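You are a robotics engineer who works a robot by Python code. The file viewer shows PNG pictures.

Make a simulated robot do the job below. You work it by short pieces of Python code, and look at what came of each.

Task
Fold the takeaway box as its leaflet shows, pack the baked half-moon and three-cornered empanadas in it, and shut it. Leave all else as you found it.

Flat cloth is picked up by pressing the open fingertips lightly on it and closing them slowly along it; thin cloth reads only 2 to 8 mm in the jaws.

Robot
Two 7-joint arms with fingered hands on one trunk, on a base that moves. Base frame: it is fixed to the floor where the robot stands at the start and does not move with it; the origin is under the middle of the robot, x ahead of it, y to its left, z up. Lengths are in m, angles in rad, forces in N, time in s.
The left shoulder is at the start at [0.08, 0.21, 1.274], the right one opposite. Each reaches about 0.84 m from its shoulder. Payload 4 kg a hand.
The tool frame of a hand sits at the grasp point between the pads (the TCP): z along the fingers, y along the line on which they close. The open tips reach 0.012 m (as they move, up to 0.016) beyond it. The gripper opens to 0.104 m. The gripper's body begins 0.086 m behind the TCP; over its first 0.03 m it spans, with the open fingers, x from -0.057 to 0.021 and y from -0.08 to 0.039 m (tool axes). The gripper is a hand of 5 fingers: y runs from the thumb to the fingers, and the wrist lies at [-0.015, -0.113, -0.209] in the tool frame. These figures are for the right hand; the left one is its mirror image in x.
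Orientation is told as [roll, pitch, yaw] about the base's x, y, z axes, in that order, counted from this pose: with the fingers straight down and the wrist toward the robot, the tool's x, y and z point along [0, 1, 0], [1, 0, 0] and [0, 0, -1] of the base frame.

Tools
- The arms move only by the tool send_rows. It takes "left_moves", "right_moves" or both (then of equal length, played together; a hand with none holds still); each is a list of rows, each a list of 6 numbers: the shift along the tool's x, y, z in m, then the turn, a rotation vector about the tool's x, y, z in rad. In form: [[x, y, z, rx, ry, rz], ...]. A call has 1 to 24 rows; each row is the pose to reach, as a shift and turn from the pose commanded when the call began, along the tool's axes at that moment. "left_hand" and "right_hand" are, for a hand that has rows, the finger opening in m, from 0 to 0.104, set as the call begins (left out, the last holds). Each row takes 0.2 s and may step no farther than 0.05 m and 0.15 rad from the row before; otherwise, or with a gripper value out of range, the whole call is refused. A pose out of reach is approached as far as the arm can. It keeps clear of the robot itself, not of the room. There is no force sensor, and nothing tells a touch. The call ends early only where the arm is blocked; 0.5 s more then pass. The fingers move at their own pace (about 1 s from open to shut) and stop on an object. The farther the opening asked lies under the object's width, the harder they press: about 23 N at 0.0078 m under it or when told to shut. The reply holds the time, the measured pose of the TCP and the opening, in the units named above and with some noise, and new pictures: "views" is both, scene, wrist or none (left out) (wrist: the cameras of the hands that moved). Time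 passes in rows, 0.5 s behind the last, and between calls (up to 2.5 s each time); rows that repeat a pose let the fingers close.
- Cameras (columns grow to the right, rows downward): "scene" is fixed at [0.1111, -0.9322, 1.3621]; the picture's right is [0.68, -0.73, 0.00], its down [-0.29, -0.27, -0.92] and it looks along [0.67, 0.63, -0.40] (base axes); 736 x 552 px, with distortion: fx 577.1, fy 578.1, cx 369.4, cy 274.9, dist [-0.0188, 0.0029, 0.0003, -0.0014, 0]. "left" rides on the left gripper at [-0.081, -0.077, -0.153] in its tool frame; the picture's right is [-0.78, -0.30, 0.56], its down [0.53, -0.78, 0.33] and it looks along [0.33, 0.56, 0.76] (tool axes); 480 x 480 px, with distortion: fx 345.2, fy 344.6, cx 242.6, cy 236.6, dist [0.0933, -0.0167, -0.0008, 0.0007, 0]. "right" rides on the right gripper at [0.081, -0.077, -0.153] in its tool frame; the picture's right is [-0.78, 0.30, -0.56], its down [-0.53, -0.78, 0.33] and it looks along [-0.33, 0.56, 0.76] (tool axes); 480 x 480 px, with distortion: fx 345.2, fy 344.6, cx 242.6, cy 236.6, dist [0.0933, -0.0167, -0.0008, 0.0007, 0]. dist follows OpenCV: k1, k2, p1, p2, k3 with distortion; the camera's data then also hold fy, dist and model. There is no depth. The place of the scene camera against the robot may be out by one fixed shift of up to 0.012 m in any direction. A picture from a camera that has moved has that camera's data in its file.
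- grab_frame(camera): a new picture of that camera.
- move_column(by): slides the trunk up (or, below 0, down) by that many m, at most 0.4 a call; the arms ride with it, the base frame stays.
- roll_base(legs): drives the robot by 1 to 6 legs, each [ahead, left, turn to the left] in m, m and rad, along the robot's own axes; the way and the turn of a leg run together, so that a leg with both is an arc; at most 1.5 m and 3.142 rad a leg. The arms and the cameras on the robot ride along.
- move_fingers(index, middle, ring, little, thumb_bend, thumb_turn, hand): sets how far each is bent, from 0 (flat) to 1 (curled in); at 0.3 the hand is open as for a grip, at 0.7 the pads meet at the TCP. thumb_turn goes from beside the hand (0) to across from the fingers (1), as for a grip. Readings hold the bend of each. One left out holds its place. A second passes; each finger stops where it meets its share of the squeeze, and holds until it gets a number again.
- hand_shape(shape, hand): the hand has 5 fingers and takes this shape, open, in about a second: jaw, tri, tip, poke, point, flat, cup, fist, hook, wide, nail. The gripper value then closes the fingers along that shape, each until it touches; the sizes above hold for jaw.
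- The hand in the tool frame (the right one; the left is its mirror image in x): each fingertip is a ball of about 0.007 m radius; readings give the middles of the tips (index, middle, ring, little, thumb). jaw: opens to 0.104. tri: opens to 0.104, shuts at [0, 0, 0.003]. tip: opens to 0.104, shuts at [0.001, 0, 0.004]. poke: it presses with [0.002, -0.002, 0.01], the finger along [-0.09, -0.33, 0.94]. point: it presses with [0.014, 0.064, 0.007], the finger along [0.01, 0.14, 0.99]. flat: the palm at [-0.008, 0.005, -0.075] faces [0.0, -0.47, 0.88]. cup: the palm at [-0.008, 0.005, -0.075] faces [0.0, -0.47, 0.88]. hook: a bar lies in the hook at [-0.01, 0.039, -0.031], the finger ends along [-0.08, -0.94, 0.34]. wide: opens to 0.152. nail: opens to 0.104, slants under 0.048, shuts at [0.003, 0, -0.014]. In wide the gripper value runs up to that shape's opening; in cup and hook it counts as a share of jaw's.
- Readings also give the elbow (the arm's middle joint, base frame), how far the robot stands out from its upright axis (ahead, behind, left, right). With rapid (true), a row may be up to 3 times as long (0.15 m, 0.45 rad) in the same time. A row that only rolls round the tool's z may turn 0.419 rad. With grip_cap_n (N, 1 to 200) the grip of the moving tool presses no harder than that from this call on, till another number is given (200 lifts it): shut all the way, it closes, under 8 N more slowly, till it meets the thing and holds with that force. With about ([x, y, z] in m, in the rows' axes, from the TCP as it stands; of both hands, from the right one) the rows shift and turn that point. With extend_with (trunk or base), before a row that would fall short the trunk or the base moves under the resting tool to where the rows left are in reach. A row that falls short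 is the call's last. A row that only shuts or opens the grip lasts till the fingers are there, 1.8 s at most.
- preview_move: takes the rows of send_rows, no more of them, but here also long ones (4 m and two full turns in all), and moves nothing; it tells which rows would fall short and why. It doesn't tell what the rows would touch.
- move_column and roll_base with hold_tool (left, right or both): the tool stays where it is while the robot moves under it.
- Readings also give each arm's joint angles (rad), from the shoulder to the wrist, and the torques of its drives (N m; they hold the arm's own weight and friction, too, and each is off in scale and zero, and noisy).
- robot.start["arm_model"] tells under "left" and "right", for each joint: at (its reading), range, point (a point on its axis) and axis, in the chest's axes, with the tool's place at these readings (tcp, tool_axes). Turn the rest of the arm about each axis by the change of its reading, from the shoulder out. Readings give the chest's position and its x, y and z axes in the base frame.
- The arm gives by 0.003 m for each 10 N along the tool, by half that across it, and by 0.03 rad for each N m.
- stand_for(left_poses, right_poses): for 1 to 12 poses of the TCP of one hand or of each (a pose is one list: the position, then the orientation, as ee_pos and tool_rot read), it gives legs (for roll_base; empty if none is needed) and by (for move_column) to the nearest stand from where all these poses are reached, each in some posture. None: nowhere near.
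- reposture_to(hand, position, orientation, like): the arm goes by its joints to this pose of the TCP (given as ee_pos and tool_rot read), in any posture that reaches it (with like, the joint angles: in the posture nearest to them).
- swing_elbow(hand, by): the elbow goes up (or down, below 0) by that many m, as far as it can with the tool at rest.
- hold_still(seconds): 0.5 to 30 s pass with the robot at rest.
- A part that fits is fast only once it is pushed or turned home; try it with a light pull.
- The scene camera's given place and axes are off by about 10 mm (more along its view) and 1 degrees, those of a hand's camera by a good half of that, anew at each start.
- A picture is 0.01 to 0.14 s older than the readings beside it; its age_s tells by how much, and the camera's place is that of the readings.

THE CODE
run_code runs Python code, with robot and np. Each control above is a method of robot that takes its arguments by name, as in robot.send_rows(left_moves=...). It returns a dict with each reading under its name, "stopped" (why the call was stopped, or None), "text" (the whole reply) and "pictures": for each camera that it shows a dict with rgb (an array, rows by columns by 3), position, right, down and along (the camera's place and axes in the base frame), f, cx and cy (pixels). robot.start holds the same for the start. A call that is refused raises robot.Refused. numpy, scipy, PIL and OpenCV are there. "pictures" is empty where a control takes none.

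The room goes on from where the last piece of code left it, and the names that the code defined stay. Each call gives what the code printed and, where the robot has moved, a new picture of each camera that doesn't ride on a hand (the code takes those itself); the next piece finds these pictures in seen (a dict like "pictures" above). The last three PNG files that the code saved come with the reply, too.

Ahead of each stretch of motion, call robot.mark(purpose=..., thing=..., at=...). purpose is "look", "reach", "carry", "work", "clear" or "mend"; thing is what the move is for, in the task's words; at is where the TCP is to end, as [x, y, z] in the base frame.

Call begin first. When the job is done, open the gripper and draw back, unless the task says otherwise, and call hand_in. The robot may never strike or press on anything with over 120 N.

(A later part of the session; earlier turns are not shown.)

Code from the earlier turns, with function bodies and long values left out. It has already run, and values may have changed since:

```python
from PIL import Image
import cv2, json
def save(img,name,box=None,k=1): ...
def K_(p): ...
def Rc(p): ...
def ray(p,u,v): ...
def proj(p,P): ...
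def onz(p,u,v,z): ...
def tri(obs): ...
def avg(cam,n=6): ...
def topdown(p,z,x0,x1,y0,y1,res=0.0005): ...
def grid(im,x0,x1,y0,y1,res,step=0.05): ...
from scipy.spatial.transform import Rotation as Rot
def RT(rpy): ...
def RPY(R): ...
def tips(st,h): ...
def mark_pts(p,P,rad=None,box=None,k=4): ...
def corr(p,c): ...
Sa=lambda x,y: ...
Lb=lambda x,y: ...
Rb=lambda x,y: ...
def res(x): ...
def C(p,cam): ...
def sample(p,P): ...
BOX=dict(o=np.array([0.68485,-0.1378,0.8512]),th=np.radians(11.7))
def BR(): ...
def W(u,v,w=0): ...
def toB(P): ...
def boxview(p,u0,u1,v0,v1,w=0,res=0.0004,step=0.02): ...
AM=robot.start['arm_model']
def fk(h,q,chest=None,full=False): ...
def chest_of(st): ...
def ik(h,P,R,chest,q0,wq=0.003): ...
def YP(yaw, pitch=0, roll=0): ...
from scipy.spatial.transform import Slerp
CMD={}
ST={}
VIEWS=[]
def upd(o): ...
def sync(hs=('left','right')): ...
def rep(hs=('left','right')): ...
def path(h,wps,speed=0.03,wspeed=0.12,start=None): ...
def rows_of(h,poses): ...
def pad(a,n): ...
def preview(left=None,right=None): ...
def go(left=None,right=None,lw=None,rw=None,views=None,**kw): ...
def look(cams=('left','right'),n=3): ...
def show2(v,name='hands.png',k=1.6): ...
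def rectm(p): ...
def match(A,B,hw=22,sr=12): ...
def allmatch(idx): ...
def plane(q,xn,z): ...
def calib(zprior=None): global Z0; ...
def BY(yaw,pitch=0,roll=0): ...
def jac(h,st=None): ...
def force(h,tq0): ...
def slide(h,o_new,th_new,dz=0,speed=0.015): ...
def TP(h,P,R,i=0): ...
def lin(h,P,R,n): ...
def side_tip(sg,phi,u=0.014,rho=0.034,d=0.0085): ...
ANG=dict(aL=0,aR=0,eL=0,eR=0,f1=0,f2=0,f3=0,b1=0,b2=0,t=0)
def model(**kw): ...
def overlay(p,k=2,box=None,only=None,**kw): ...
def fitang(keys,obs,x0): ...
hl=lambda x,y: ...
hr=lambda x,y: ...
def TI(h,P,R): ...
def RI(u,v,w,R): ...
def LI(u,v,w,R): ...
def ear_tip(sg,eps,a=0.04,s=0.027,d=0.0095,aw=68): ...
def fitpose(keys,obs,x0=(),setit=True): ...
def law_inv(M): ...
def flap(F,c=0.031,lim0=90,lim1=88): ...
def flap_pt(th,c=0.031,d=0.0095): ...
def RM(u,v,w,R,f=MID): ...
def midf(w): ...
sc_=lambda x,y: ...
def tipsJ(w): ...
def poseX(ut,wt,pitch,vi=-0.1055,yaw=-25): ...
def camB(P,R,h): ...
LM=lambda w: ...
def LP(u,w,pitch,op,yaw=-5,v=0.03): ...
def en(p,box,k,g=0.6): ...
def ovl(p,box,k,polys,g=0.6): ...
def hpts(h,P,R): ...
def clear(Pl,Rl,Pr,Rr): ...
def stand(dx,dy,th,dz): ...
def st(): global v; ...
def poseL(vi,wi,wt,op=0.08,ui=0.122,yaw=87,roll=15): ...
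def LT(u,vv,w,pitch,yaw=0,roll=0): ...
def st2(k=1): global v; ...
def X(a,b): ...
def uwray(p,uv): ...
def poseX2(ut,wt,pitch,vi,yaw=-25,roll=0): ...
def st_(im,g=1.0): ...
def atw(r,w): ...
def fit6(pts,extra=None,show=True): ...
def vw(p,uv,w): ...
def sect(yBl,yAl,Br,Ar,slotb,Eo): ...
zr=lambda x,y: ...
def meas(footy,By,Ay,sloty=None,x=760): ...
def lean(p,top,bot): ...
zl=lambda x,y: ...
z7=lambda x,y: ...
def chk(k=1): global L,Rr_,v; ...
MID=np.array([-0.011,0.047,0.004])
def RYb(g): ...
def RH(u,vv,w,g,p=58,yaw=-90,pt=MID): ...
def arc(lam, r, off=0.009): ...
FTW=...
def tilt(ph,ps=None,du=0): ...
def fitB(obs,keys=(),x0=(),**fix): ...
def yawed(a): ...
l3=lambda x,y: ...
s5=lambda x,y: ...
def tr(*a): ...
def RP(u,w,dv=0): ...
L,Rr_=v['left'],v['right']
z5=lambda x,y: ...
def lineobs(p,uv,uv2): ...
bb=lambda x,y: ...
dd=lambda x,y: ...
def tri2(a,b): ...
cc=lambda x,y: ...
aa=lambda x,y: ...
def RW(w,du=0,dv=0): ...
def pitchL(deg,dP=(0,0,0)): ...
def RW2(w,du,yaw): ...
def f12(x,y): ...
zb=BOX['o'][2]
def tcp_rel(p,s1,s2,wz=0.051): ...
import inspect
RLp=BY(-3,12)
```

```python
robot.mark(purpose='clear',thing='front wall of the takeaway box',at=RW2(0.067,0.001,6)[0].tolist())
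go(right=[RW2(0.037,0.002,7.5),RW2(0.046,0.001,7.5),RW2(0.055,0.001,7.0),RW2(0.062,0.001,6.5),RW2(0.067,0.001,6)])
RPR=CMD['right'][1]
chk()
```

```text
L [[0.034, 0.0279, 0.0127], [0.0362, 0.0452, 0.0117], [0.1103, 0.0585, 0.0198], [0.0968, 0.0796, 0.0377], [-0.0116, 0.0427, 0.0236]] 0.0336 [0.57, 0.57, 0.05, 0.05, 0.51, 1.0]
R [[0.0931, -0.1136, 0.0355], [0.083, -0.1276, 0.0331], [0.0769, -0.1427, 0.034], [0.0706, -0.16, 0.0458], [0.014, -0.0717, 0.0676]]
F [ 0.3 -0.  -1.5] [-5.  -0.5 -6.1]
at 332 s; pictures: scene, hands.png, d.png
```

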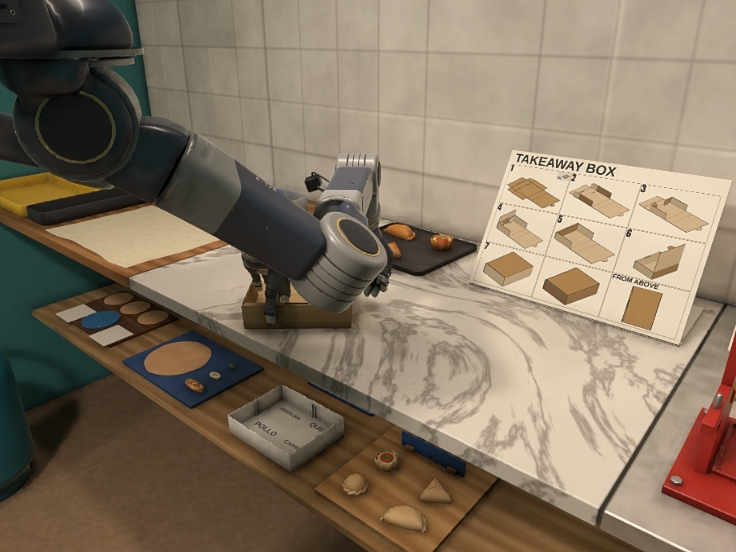

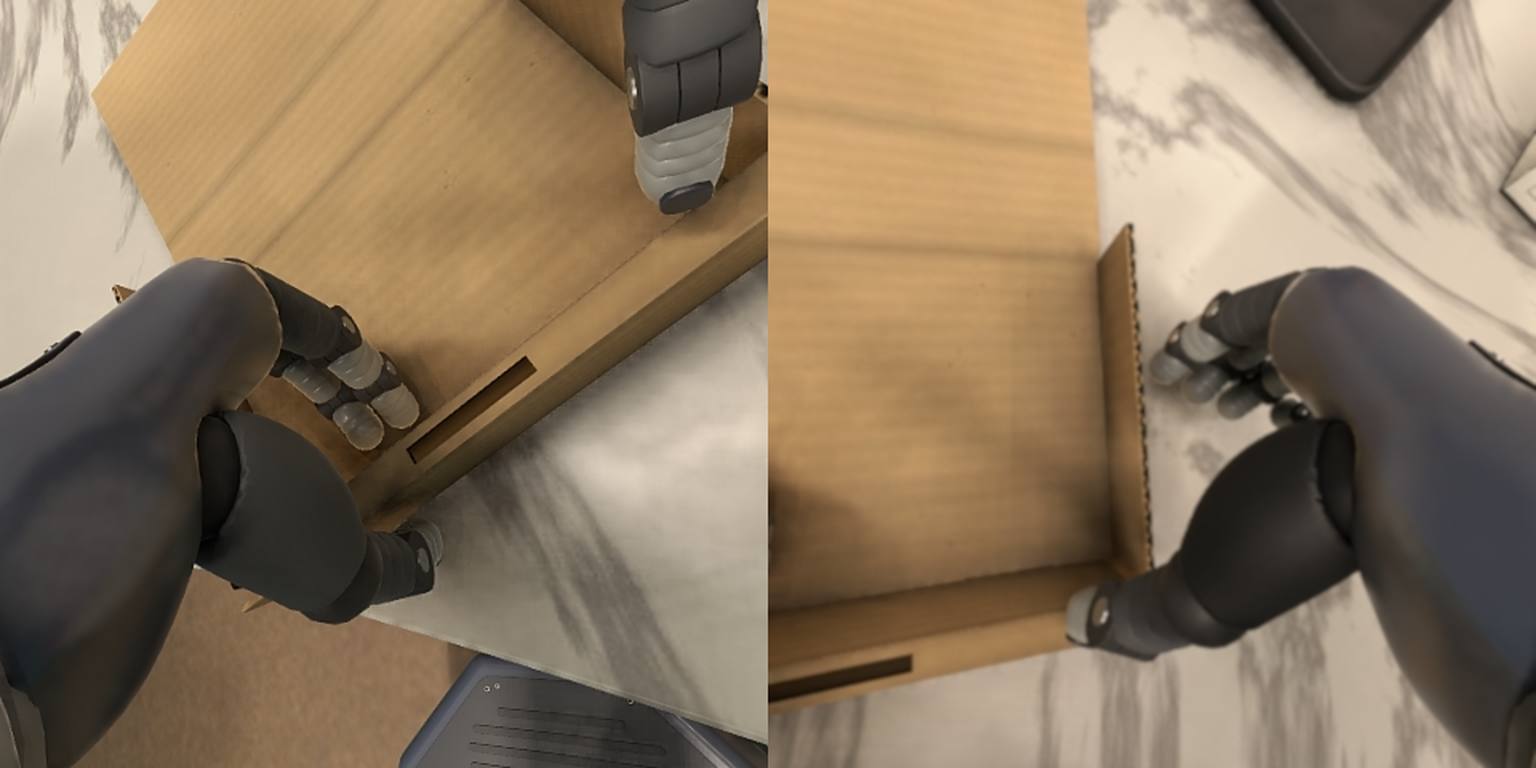

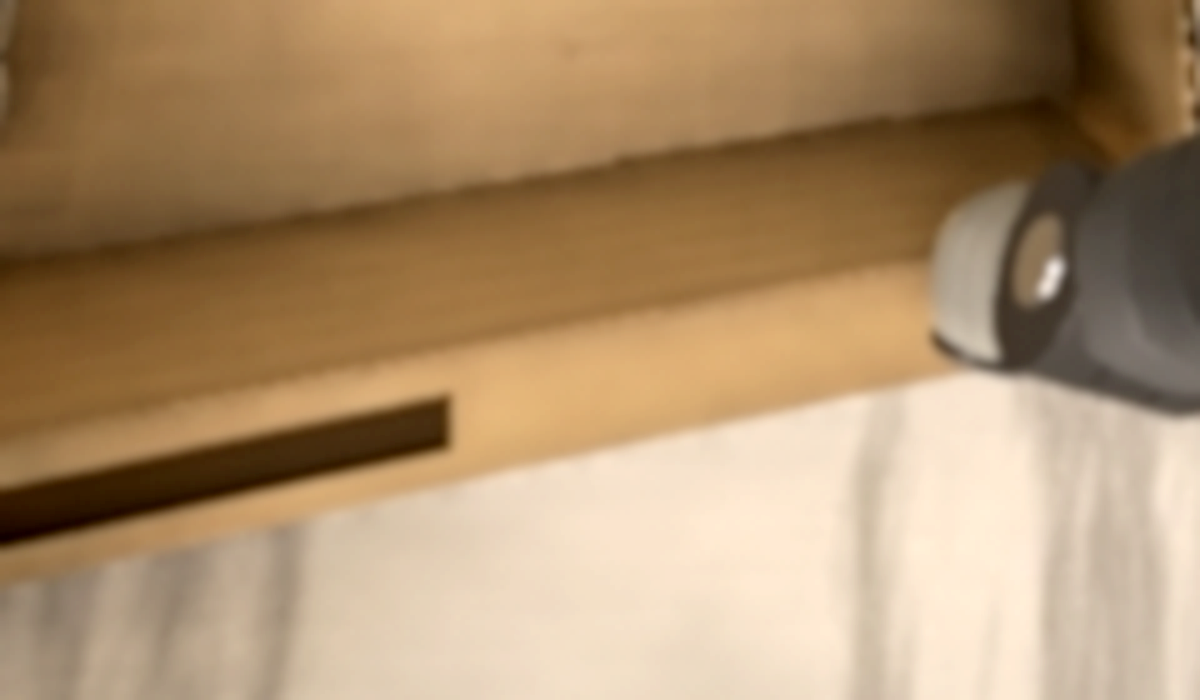

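```python
from scipy.ndimage import map_coordinates,gaussian_filter
def slot_lines(p,dbg=None):
    g=p['rgb'][...,0].astype(float)*.6+p['rgb'][...,1]*.4
    if p['cam']=='right': reg=(slice(370,480),slice(0,130))
    else: reg=(slice(140,310),slice(235,440))
    r=p['rgb'].astype(float);bg=cv2.morphologyEx(g.astype(np.float32),cv2.MORPH_CLOSE,np.ones((23,23),np.uint8))
    m=np.zeros(g.shape,np.uint8);m[reg]=((g<0.72*bg)&(r[...,0]>1.45*r[...,2]))[reg]
    m=cv2.morphologyEx(m,cv2.MORPH_OPEN,np.ones((4,4),np.uint8))
    n,lab,stt,cen=cv2.connectedComponentsWithStats(m);k=1+np.argmax(stt[1:,4])
    ys,xs=np.nonzero(lab==k);c=np.array([xs.mean(),ys.mean()]);U=np.linalg.svd(np.c_[xs,ys]-c,full_matrices=False)[2];d=U[0]*np.sign(U[0,0]);nn=np.array([-d[1],d[0]])
    s=(np.c_[xs,ys]-c)@d;out=[]
    for sg in(-1,1):
        pts=[]
        for t in np.linspace(s.max()-55,s.max()-8,24):
            z=np.linspace(0,12,121);P=c+t*d+sg*z[:,None]*nn;v_=map_coordinates(g,[P[:,1],P[:,0]],order=3,mode='nearest');gr=np.gradient(gaussian_filter(v_,4));i=np.argmax(gr[15:])+15;pts.append(P[i])
        out.append(np.array(pts))
    return out
def plane(p,pts):
    q=C(p,p['cam']);D=np.array([ray(q,*x)[1] for x in pts]);D/=np.linalg.norm(D,axis=1)[:,None];n=np.linalg.svd(D)[2][2];return n,n@q['position'],q['position'],D
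def striph(pl,pr):
    a=slot_lines(pl);b=slot_lines(pr);res=[]
    for i in (0,1):
        n1,d1,o1,D1=plane(pl,a[i]);n2,d2,o2,D2=plane(pr,b[i]);D=D1[len(D1)//2];P=o1+D*(d2-n2@o1)/(n2@D);dr=np.cross(n1,n2);res.append((P,dr/np.linalg.norm(dr)))
    dv=res[0][1];dv=dv*np.sign(dv[1]);du=np.cross(dv,[0,0,1]);e=res[0][0]-res[1][0]
    return 'h in %.1f out %.1f width %.1f tilt %.0f'%((res[0][0][2]-zb)*1e3,(res[1][0][2]-zb)*1e3,np.hypot(e@du,e[2])*1e3,np.degrees(np.arctan2(e[2],e@du)))
N=len(VIEWS)
for i in [258,288,294,300,304,306,308,313,315,317]+list(range(N-23,N,2)):
    try:
        if VIEWS[i]['cam']!='right': i+=1
        print(i,striph(VIEWS[i-1],VIEWS[i]))
    except Exception as e: print(i,'x',e)
```

```text
258 h in 52.4 out 49.6 width 5.3 tilt 31
288 h in 50.6 out 49.0 width 5.1 tilt 19
294 h in 51.9 out 50.3 width 5.1 tilt 18
300 h in 50.9 out 49.1 width 5.1 tilt 20
304 h in 51.1 out 49.5 width 5.1 tilt 18
306 h in 51.1 out 49.5 width 5.1 tilt 18
308 h in 50.9 out 49.4 width 5.1 tilt 16
313 h in 48.3 out 46.9 width 5.2 tilt 16
315 h in 51.6 out 50.4 width 5.0 tilt 14
317 h in 36.0 out 24.9 width 14.1 tilt 53
372 h in 51.2 out 47.8 width 5.4 tilt 38
374 h in 51.1 out 47.9 width 5.4 tilt 37
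376 h in 49.4 out 47.7 width 5.2 tilt 19
378 h in 48.9 out 47.3 width 5.2 tilt 18
380 h in 50.8 out 49.3 width 5.1 tilt 16
382 h in 49.3 out 47.8 width 5.2 tilt 16
384 h in 49.3 out 47.8 width 5.2 tilt 17
386 h in 51.5 out 49.8 width 5.2 tilt 20
388 h in 49.0 out 47.4 width 5.2 tilt 18
390 h in 49.8 out 48.6 width 5.1 tilt 14
392 h in 49.3 out 48.5 width 5.1 tilt 9
394 h in 48.7 out 47.9 width 5.1 tilt 9
at 332 s; pictures: none, as the robot has not moved
```

```python
p=look(('right',),30)['right']
a=np.array(Image.fromarray(p['rgb']).crop((90,335,220,385)).resize((1300,500),Image.LANCZOS)).astype(float)
a2=np.array(Image.fromarray(VIEWS[392]['rgb']).crop((90,350,220,400)).resize((1300,500),Image.LANCZOS)).astype(float)
def sat(a):
    s=a[...,2]/a[...,0];s=np.clip((s-0.25)/(0.65-0.25),0,1)*255;return np.dstack([s]*3)
save(np.vstack([st_(a.astype(np.uint8)),sat(a).astype(np.uint8),sat(a2).astype(np.uint8)]),'a.png')
```

```text
at 332 s; pictures: a.png
```

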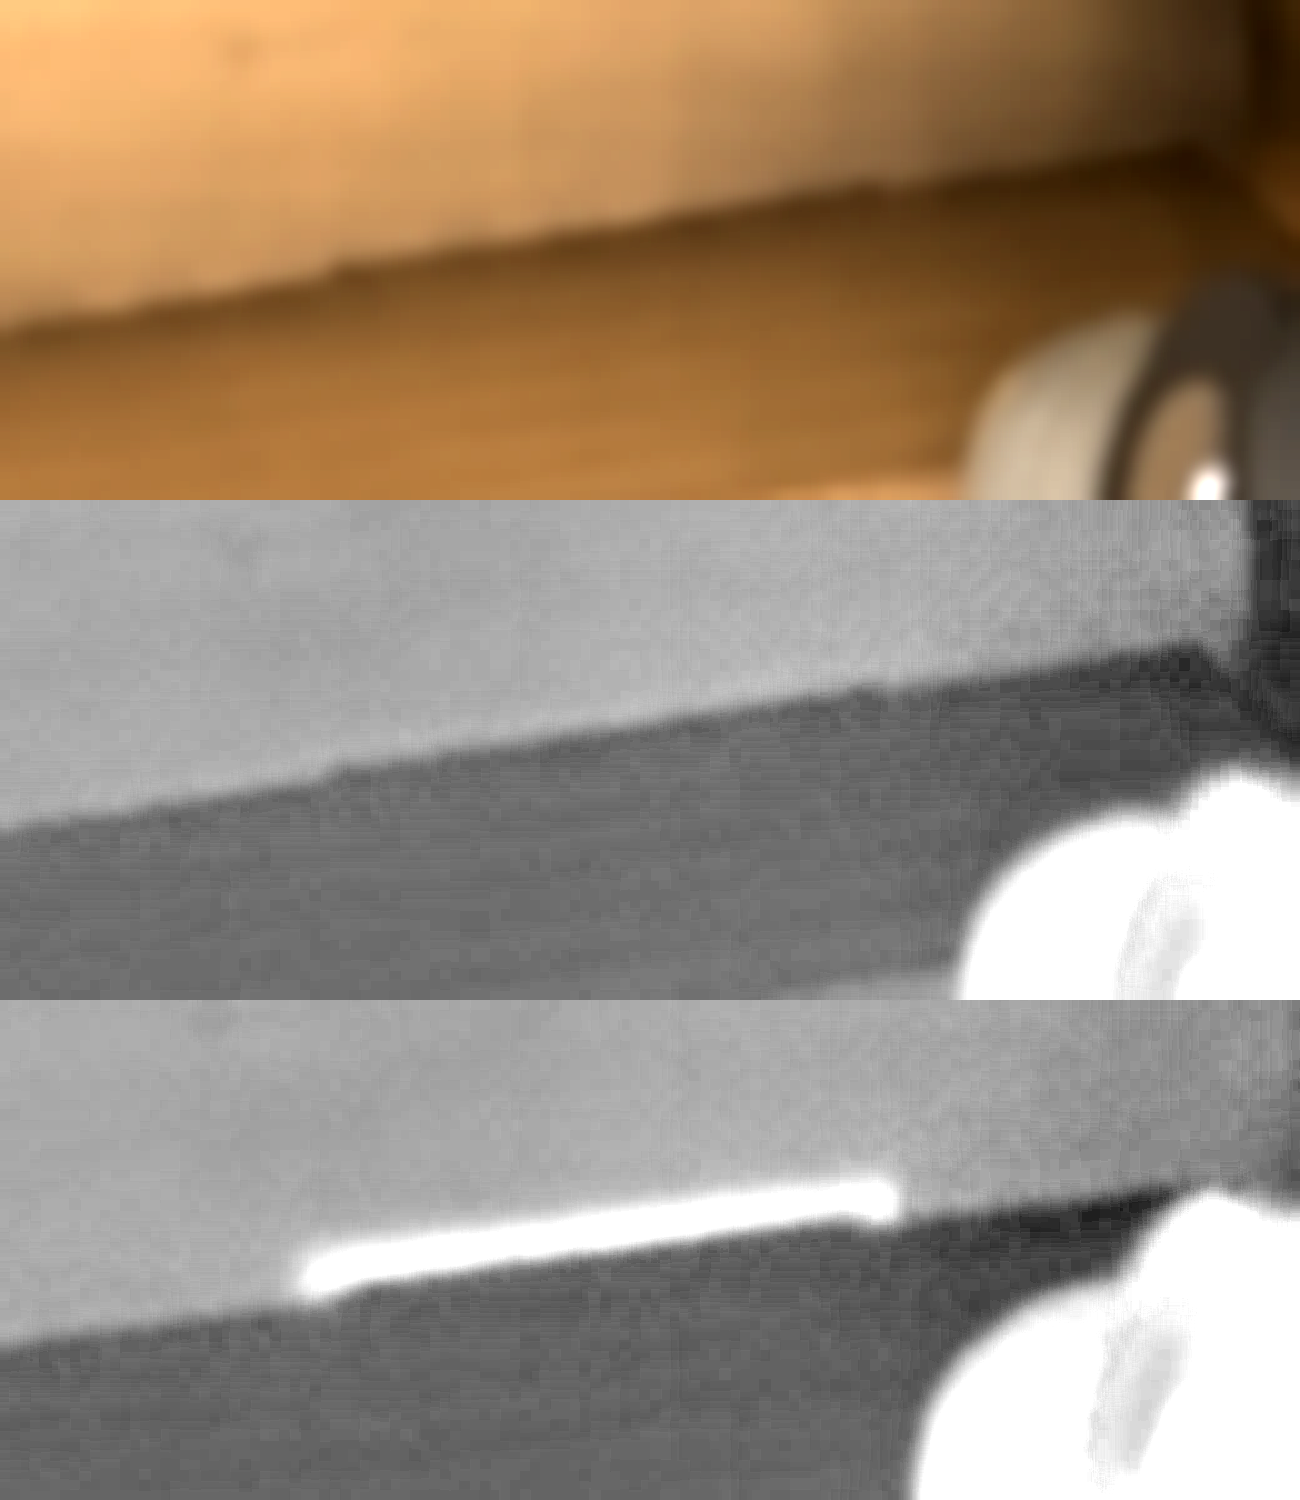

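```python
fitpose(['aL','aR'],[(L,'lid',3,hl(92,93)),(L,'base',2,hl(520,-2)),(L,'wallL',2,hl(112,285)),(Rr_,'base',2,hr(1097,262)),(Rr_,'wallR',2,hr(1131,223))],x0=(87,87))
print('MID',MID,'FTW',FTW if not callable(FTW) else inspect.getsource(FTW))
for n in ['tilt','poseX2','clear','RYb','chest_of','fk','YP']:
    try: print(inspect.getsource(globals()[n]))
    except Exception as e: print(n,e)
print(np.array(AM['right']['range']).round(2).tolist(),np.array(AM['left']['range']).round(2).tolist())
print(ST['left_joint angles'],ST['right_joint angles'])
```

```text
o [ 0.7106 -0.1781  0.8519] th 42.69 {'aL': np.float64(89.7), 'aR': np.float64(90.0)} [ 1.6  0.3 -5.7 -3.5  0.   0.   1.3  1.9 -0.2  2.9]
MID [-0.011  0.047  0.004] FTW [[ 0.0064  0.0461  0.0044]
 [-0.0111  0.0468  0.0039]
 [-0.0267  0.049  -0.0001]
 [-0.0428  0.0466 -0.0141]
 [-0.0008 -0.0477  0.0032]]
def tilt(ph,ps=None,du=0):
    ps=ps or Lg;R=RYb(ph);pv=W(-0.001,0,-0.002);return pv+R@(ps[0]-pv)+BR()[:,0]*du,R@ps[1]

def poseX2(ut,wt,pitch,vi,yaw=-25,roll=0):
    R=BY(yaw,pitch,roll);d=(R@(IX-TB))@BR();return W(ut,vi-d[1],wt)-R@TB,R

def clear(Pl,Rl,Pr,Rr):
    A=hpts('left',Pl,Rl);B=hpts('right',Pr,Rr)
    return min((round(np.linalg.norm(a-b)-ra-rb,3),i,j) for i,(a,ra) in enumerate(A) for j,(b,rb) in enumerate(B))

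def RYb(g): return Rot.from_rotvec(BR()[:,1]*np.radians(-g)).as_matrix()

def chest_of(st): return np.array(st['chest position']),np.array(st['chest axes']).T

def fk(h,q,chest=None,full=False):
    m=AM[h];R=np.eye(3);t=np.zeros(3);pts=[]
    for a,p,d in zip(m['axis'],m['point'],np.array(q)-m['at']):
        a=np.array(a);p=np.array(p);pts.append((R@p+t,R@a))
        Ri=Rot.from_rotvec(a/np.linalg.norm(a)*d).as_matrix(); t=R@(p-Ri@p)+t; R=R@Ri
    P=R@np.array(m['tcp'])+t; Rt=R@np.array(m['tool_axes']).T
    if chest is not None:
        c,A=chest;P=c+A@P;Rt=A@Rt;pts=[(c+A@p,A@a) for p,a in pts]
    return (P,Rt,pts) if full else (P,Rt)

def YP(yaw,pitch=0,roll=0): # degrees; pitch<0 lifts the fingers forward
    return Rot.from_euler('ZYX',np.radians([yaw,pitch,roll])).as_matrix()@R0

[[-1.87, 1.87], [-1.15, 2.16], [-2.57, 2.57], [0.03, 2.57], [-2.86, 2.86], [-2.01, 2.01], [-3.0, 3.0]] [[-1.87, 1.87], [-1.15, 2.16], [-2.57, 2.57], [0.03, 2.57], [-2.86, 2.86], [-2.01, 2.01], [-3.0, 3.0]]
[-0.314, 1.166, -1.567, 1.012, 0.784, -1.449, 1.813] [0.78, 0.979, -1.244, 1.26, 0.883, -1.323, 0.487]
at 332 s; pictures: none, as the robot has not moved
```

```python
def cik(h,poses,q=None,chest=None,pr=True):
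    q=np.array(ST[h+'_joint angles']) if q is None else q;chest=chest or chest_of(ST);out=[]
    for P,R in poses:
        q,e=ik(h,P,R,chest,q);out.append((q,e))
        if pr: print(h,np.round(P,3),'err %.4f'%e,q.round(2))
    return q
BOX1=dict(BOX);BOX1['o']=BOX['o'].copy()
BOX2={'o':np.array([0.685,-0.215,zb]),'th':np.radians(17)}
Lg=(W(0.085,0.097,0.030),BY(-90,0))
ql=cik('left',[(W(0.007,0.038,0.075),RLp),(W(0.05,0.07,0.08),BY(-45,5)),(W(0.085,0.097,0.075),BY(-90,0)),Lg])
BOX.update(BOX2)
Lg2=(W(0.085,0.097,0.030),BY(-90,0));Lt=tilt(12,Lg2)
Lpin=(W(0.07,0.075,0.008),BY(-90,5))
cik('left',[Lt,Lpin],ql)
R0c=CMD['right'];pre=RH(0.225,-0.14,0.03,17,58,-96)
seq=path('right',[(R0c[0]+[0.0,-0.02,0.04],R0c[1]),pre],wspeed=0.4,speed=0.06)[1::2]+[pre,RH(0.225,-0.055,0.022,17,58,-96)]
sw=[RH(arc(l,r)[0],-0.055,arc(l,r)[1],g,p,-96) for l,r,g,p in((35,0.09,25,60),(55,0.105,42,68),(75,0.115,62,78),(95,0.12,85,88),(104,0.12,95,88))]
cik('right',seq+sw)
print([clear(*Lpin,*p) for p in sw],clear(*Lt,*seq[-1]))
BOX.update(BOX1)
```

```text
left [ 0.69  -0.145  0.927] err 0.0000 [-0.29  1.25 -1.52  1.11  0.83 -1.57  1.81]
left [ 0.7   -0.093  0.932] err 0.0000 [ 0.07  1.3  -1.71  1.44  0.78 -1.17  1.25]
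left [ 0.707 -0.049  0.927] err 0.0000 [ 0.36  1.2  -1.65  1.39  1.25 -0.79 -0.05]
left [ 0.707 -0.049  0.882] err 0.0000 [ 0.35  1.12 -1.69  1.31  1.22 -0.71 -0.1 ]
left [ 0.73  -0.1    0.899] err 0.0000 [ 0.16  1.16 -1.61  1.18  1.4  -0.73 -0.67]
left [ 0.73  -0.123  0.86 ] err 0.0000 [-0.07  1.13 -1.49  0.81  1.61 -0.9  -0.83]
right [ 0.816 -0.233  0.945] err 0.0000 [ 0.82  1.04 -1.21  1.3   0.94 -1.41  0.47]
right [ 0.82  -0.242  0.945] err 0.0000 [ 0.84  1.02 -1.15  1.25  0.97 -1.44  0.62]
right [ 0.832 -0.25   0.944] err 0.0000 [ 0.84  1.01 -1.08  1.16  1.01 -1.44  0.78]
right [ 0.853 -0.256  0.942] err 0.0000 [ 0.81  1.01 -1.01  1.04  1.05 -1.43  0.93]
right [ 0.881 -0.261  0.938] err 0.0000 [ 0.77  1.03 -0.94  0.89  1.09 -1.39  1.08]
right [ 0.916 -0.263  0.931] err 0.0000 [ 0.69  1.06 -0.87  0.68  1.14 -1.33  1.22]
right [ 0.936 -0.264  0.926] err 0.0000 [ 0.63  1.1  -0.83  0.54  1.18 -1.29  1.27]
right [ 0.911 -0.182  0.918] err 0.0000 [ 0.59  0.99 -0.88  0.77  1.1  -1.25  1.51]
right [ 0.902 -0.186  0.94 ] err 0.0000 [ 0.7   0.89 -0.87  0.98  1.08 -1.2   1.48]
right [ 0.879 -0.2    0.975] err 0.0000 [ 0.87  0.7  -0.79  1.17  1.22 -1.11  1.15]
right [ 0.839 -0.22   0.993] err 0.0000 [ 0.95  0.53 -0.64  1.16  1.54 -1.17  0.57]
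right [ 0.794 -0.243  0.987] err 0.0000 [ 0.92  0.51 -0.49  0.9   1.86 -1.44 -0.08]
right [ 0.774 -0.249  0.977] err 0.0000 [ 0.91  0.48 -0.45  0.83  1.94 -1.53 -0.31]
[(np.float64(0.111), 4, 5), (np.float64(0.111), 4, 5), (np.float64(0.111), 4, 5), (np.float64(0.111), 4, 4), (np.float64(0.107), 4, 4)] (np.float64(0.127), 4, 5)
at 332 s; pictures: none, as the robot has not moved
```

```python
BOX.update(BOX2);pre=RH(0.225,-0.14,0.032,17,58,-96);BOX.update(BOX1)
Pl=CMD['left'][0]
pl=path('left',[(Pl+BR()@[-0.004,0,0.025],None,0.02),(Pl+BR()@[0.0,0.004,0.06],BY(-10,10),0.025),(W(0.05,0.07,0.088),BY(-48,5)),(W(0.085,0.097,0.078),BY(-88,0)),(W(0.085,0.097,0.032),BY(-90,0),0.018)],wspeed=0.13)
Pr=CMD['right'][0]
pr=path('right',[(Pr+[0.005,-0.015,0.03],None,0.02),((Pr+pre[0])/2+[0,-0.02,0.035],Slerp([0,1],Rot.from_matrix([CMD['right'][1],pre[1]]))(0.5).as_matrix()),pre],wspeed=0.1)
print(len(pl),len(pr));preview(pl,pr)
print(min(clear(*a,*b) for a,b in zip(pad(pl,max(len(pl),len(pr))),pad(pr,max(len(pl),len(pr))))))
print(min((toB(P+FTW@R.T)[:,2].min()) for P,R in pr))
```

```text
16 17
left 16 every row is in reach
left fingertips at the last pose, as now bent (base frame): [[0.718, -0.072, 0.88], [0.73, -0.061, 0.88], [0.793, -0.097, 0.903], [0.795, -0.07, 0.917], [0.693, -0.03, 0.882]]
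right 17 every row is in reach
right fingertips at the last pose, as now bent (base frame): [[0.957, -0.278, 0.891], [0.941, -0.281, 0.886], [0.926, -0.288, 0.882], [0.911, -0.303, 0.884], [0.918, -0.238, 0.968]]
(np.float64(0.044), 0, 3)
0.027752007869201956
at 332 s; pictures: scene
```

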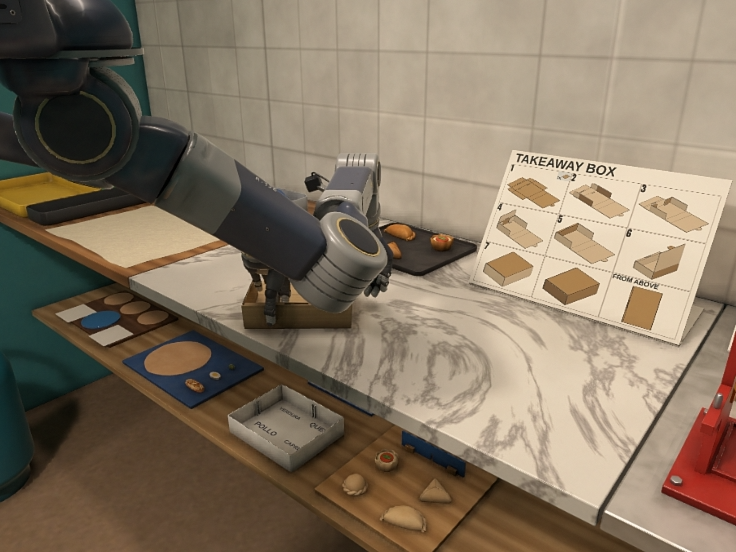

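```python
robot.mark(purpose='reach',thing='left side wall of the takeaway box',at=pl[-1][0].tolist())
go(pl,pr,lw=0.05)
chk();print(ST['left_shape'],ST['right_shape'])
```

```text
L [[0.0757, 0.0672, 0.0293], [0.0944, 0.0667, 0.0297], [0.111, 0.0648, 0.0335], [0.1253, 0.0633, 0.0461], [0.084, 0.131, 0.0304]] 0.0493 [0.51, 0.51, 0.5, 0.51, 0.52, 1.0]
R [[0.1135, -0.2408, 0.0393], [0.0994, -0.2317, 0.0343], [0.0843, -0.2278, 0.0298], [0.0626, -0.2292, 0.0325], [0.1124, -0.1851, 0.1164]]
F [ 2.6  0.6 -7.1] [-5.1 -1.  -5.4]
jaw wide
at 336 s; pictures: scene, hands.png, d.png
```

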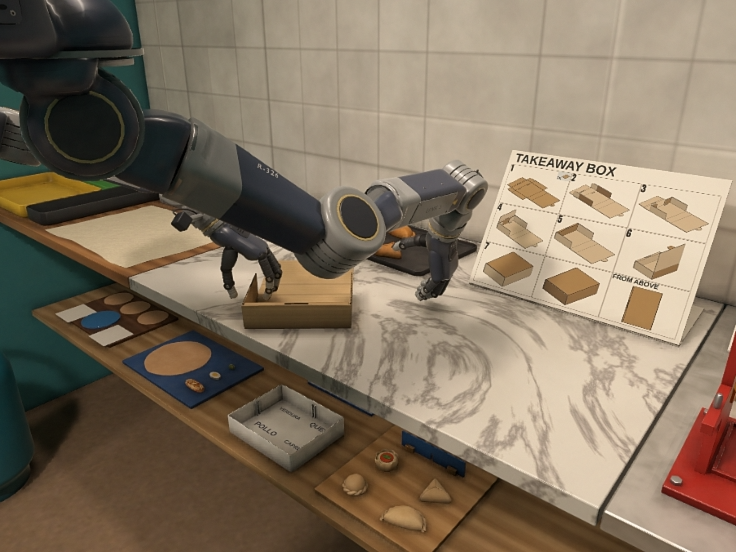

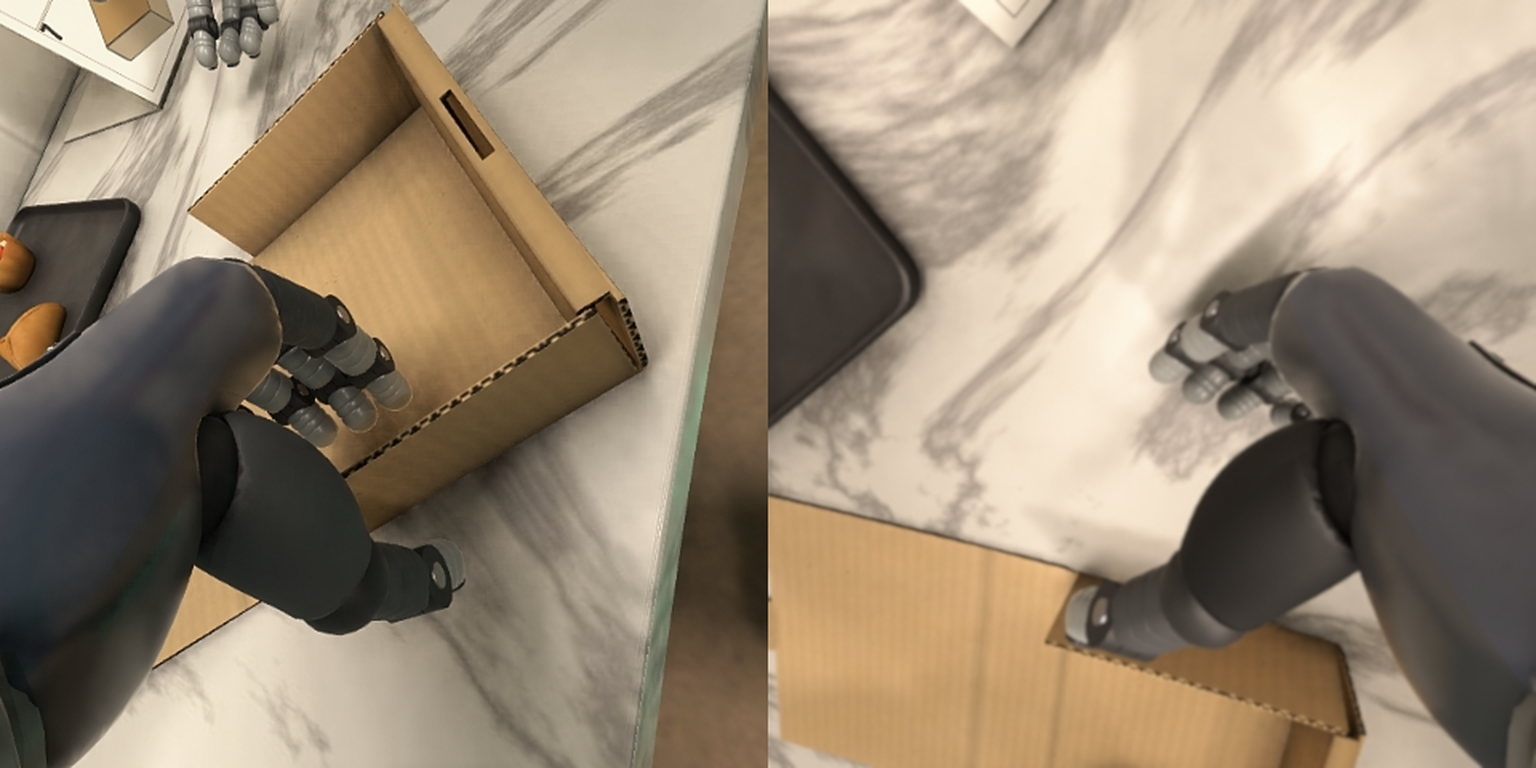

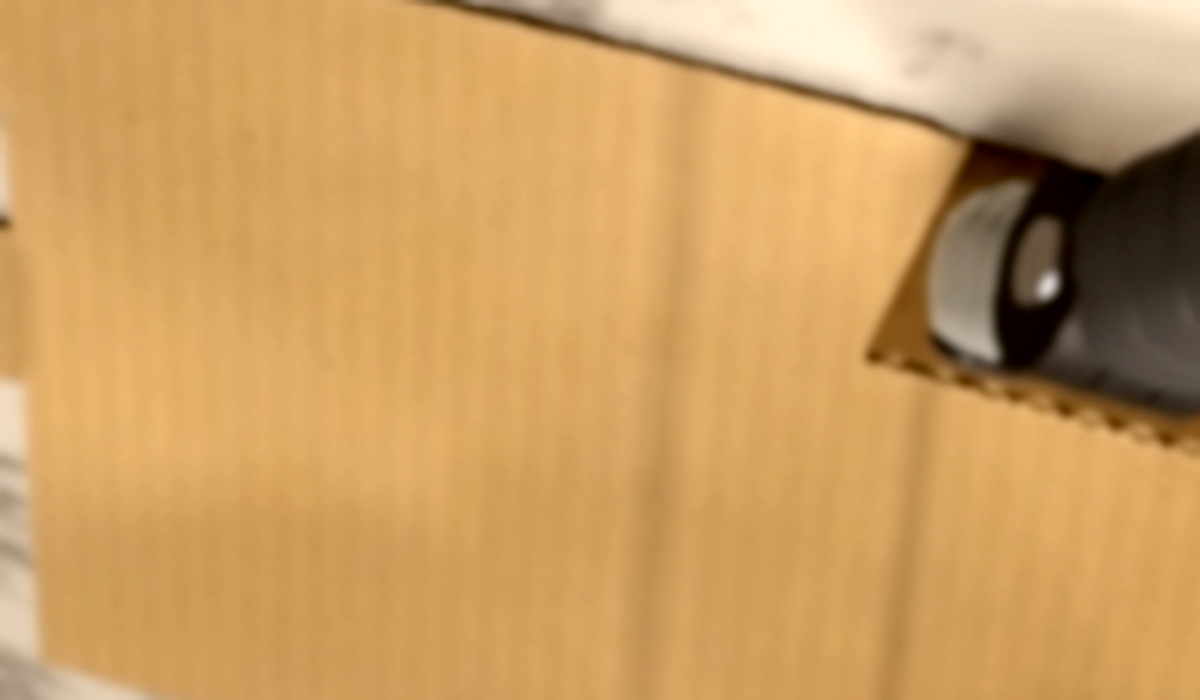

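```python
save(st_(en(L,(300,130,440,270),7,0.7)),'a.png')
fitpose(['aL','aR','f1'],[(L,'base',2,hl(254,256)),(L,'wallR',2,hl(189,211)),(L,'wallL',0,hl(640,371)),(L,'wallL',1,hl(610,297)),(L,'wallR',1,hl(384,13)),(L,'front',2,hl(396,2)),(Rr_,'wallR',2,hr(1046,641)),(Rr_,'base',2,hr(1078,572))],x0=(88,88,86))
ANG.update(f2=90,f3=90,b1=0);save(overlay(L,2),'b.png');print(toB(ST['left_ee_pos']))
```

```text
o [ 0.7098 -0.1794  0.8519] th 43.79 {'aL': np.float64(90.6), 'aR': np.float64(89.5), 'f1': np.float64(86.6)} [ 0.5  2.6 -1.   0.5  3.2 -3.1 -3.6  2.9  0.2 -2.5 -1.6 -1.7  0.8  1.2  0.5  0.8]
[0.0863 0.0971 0.0331]
at 336 s; pictures: a.png, b.png
```

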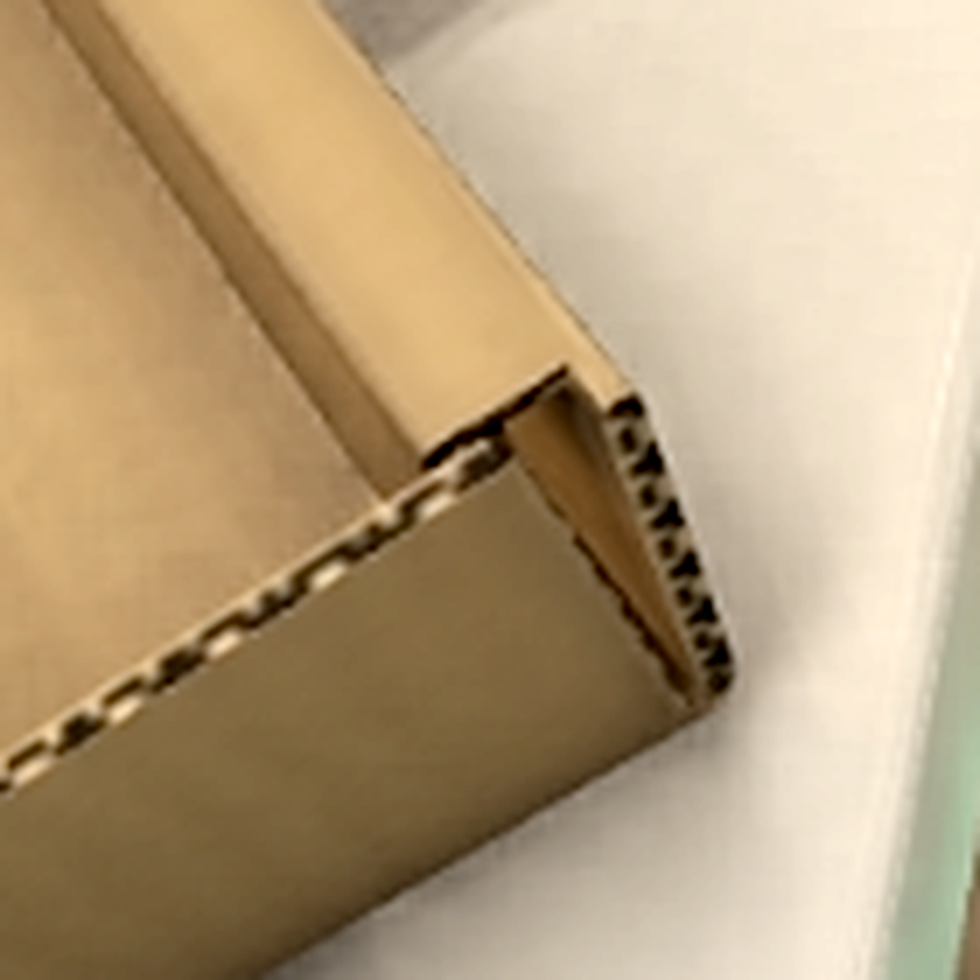

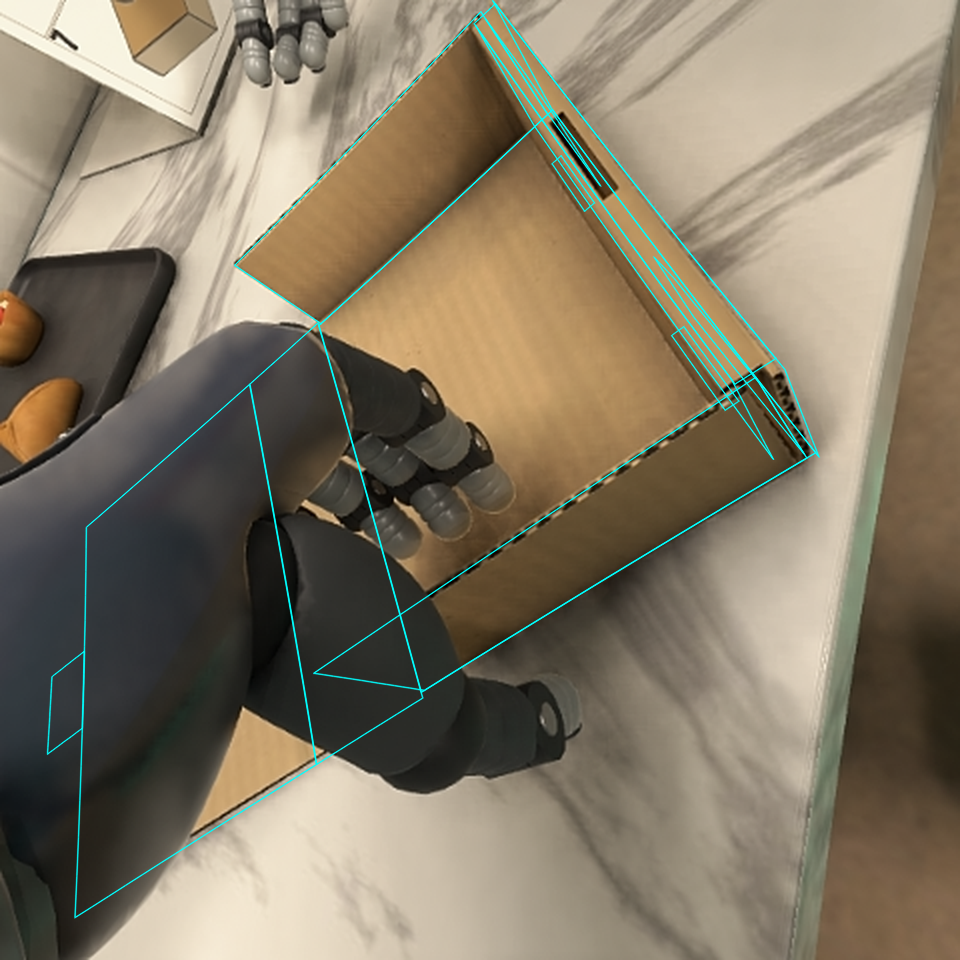

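```python
robot.mark(purpose='reach',thing='left side wall of the takeaway box',at=CMD['left'][0].tolist())
go(left=[CMD['left']],lw=0.0,grip_cap_n=12)
print(ST['left_width'],ST['left_bend'])
Pg,Rg=CMD['left'];gP=toB(Pg);gR=BR().T@Rg
BOX1={'o':BOX['o'].copy(),'th':BOX['th']}
def carry(s,ph,lift):
    BOX['o']=BOX1['o']*(1-s)+BOX2['o']*s;BOX['th']=BOX1['th']*(1-s)+BOX2['th']*s
    P,R=tilt(ph,(W(*gP),BR()@gR));return P+[0,0,lift],R
wp=[carry(0.05,4,0.002)+(0.01,),carry(0.5,9,0.004)+(0.012,),carry(0.95,12,0.002)+(0.012,),carry(1,12,-0.0005)+(0.005,)]
pl=path('left',wp,wspeed=0.06);print(len(pl));preview(pl)
v=look();L,Rr_=v['left'],v['right'];show2(v)
```

```text
0.0 [0.71, 0.71, 0.71, 0.72, 0.68, 1.0]
10
left 10 every row is in reach
left fingertips at the last pose, as now bent (base frame): [[0.728, -0.106, 0.897], [0.743, -0.101, 0.901], [0.759, -0.096, 0.907], [0.77, -0.093, 0.922], [0.729, -0.091, 0.899]]
at 338 s; pictures: scene, hands.png
```

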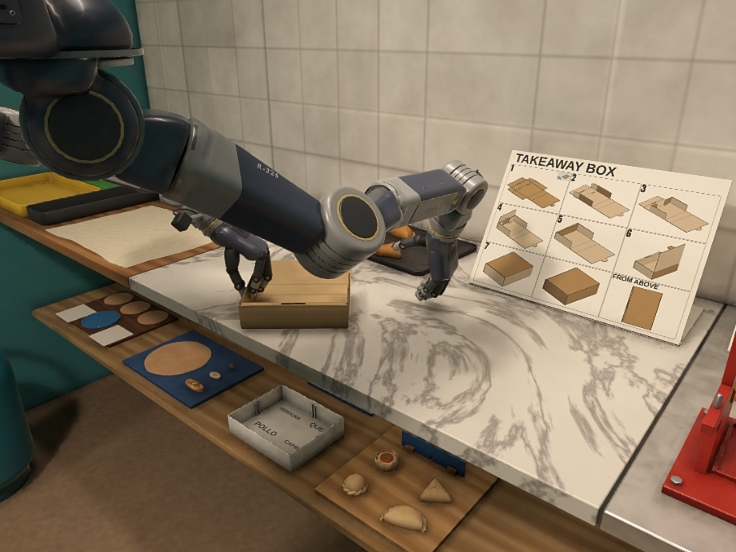

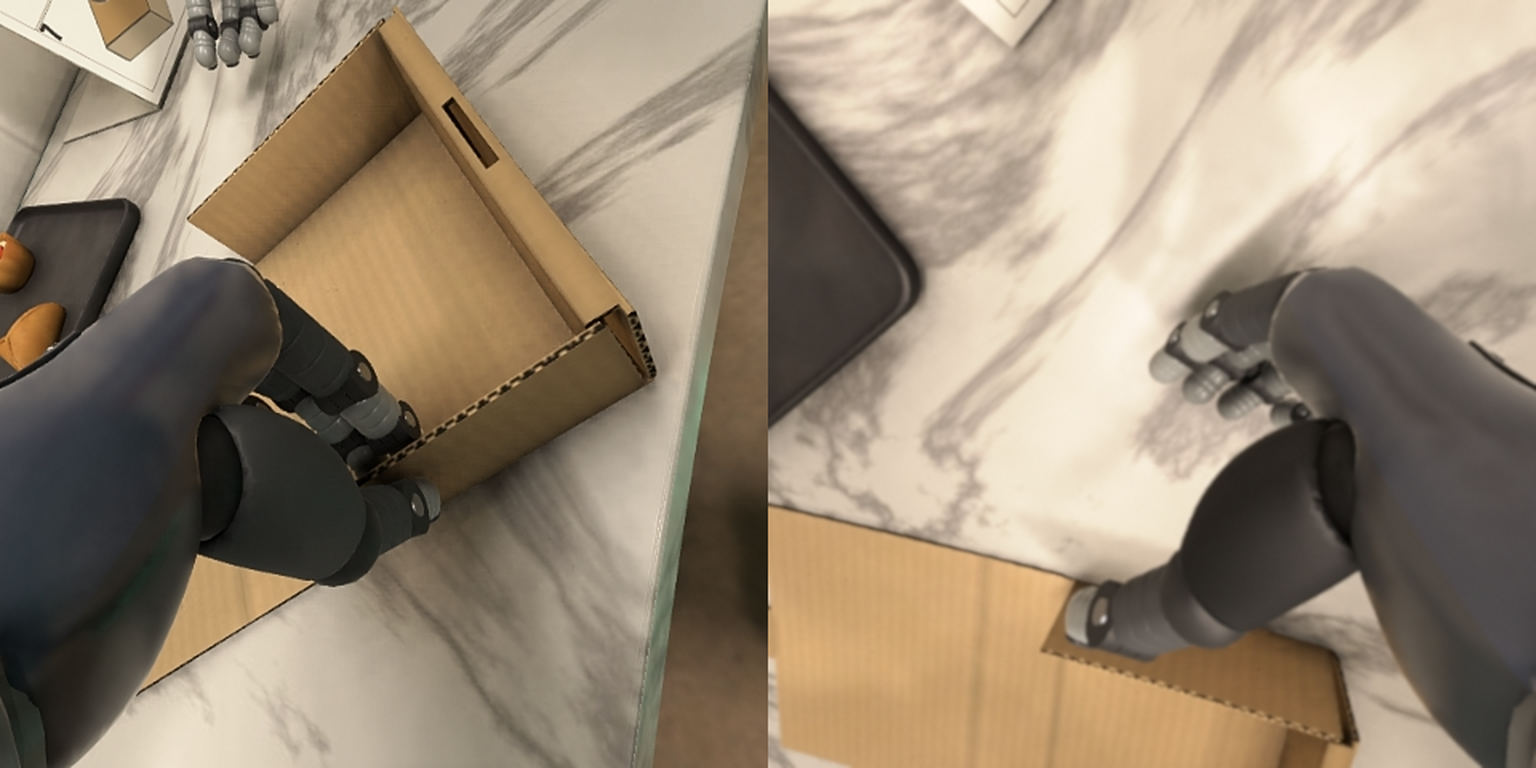

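```python
robot.mark(purpose='carry',thing='takeaway box',at=pl[-1][0].tolist())
go(left=pl)
v=look(('left','right'),6);L,Rr_=v['left'],v['right'];show2(v);rep();print(BOX)
```

```text
left pos [ 0.7316 -0.1023  0.9008] box [0.0775 0.0942 0.0489] err mm [-1.3 -1.9 -0.4] rot err [-0.001 -0.002 -0.001] w 0.0 
   bend [0.7, 0.71, 0.72, 0.72, 0.68, 1.0] q [0.141, 1.246, -1.726, 1.166, 1.545, -0.656, -0.689] tq [-0.18, 12.93, 5.47, 1.78, 0.15, 0.96, 0.02]
right pos [ 0.9351 -0.2616  0.9298] box [ 0.2255 -0.1177  0.0779] err mm [-0.4  2.   1.9] rot err [-0.003 -0.005  0.009] w 0.0809 
   bend [0.39, 0.39, 0.39, 0.4, 0.39, 0.99] q [0.637, 1.087, -0.796, 0.569, 1.138, -1.307, 1.276] tq [-0.45, 16.19, 2.82, 5.24, 0.58, 0.34, -0.09]
{'o': array([ 0.685 , -0.215 ,  0.8519]), 'th': np.float64(0.29670597283903605)}
at 341 s; pictures: scene, hands.png
```

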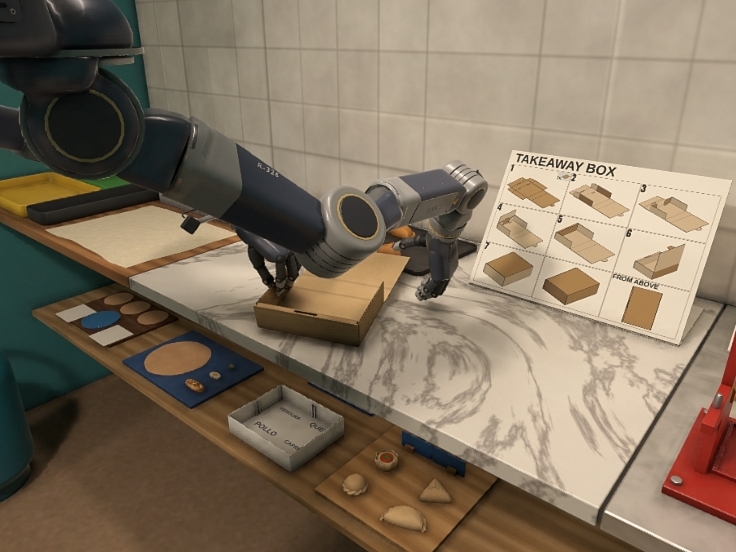

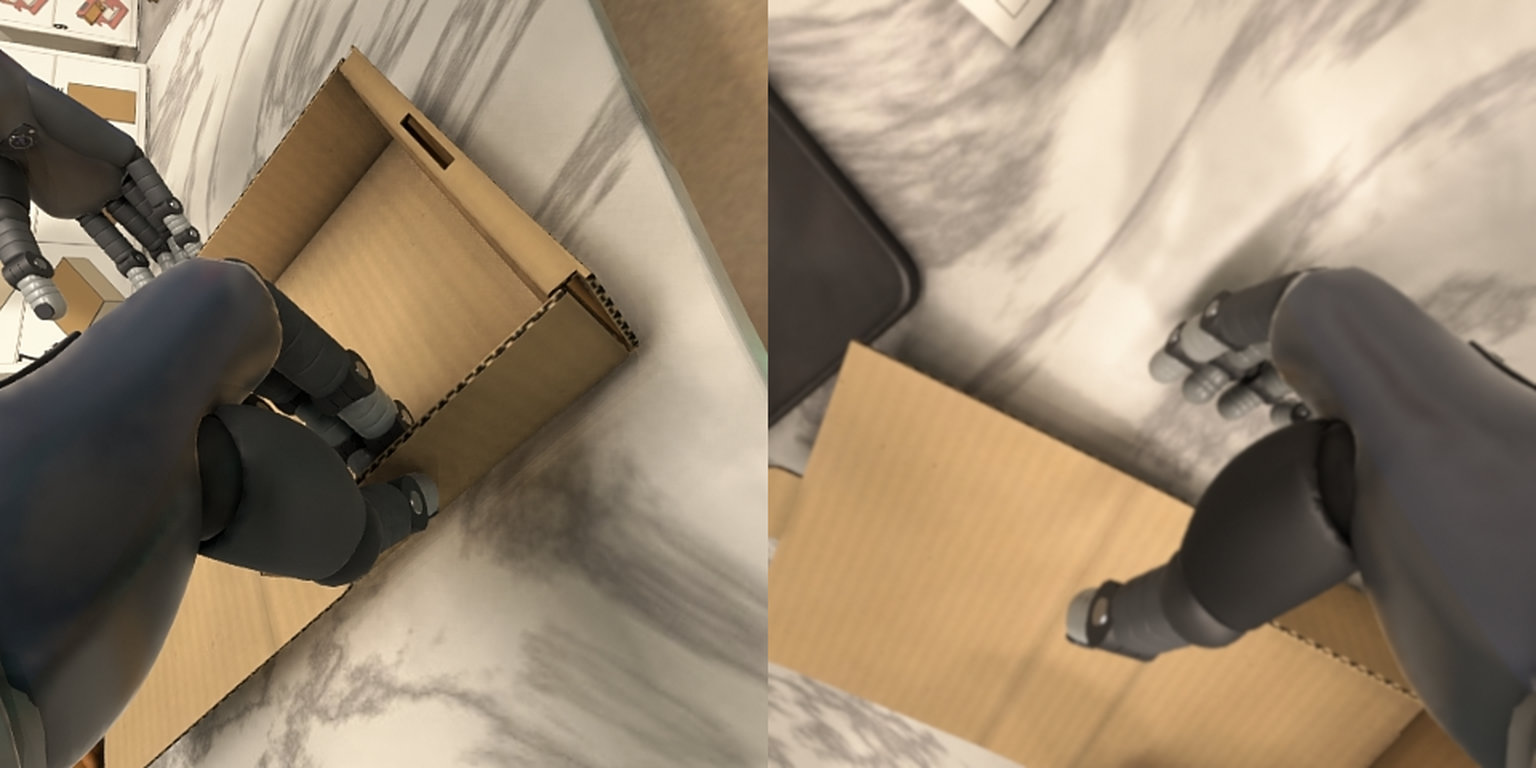

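```python
S=look(('scene',),6)['scene'];save(S,'a.png',(240,230,480,370),5)
```

```text
at 341 s; pictures: a.png
```

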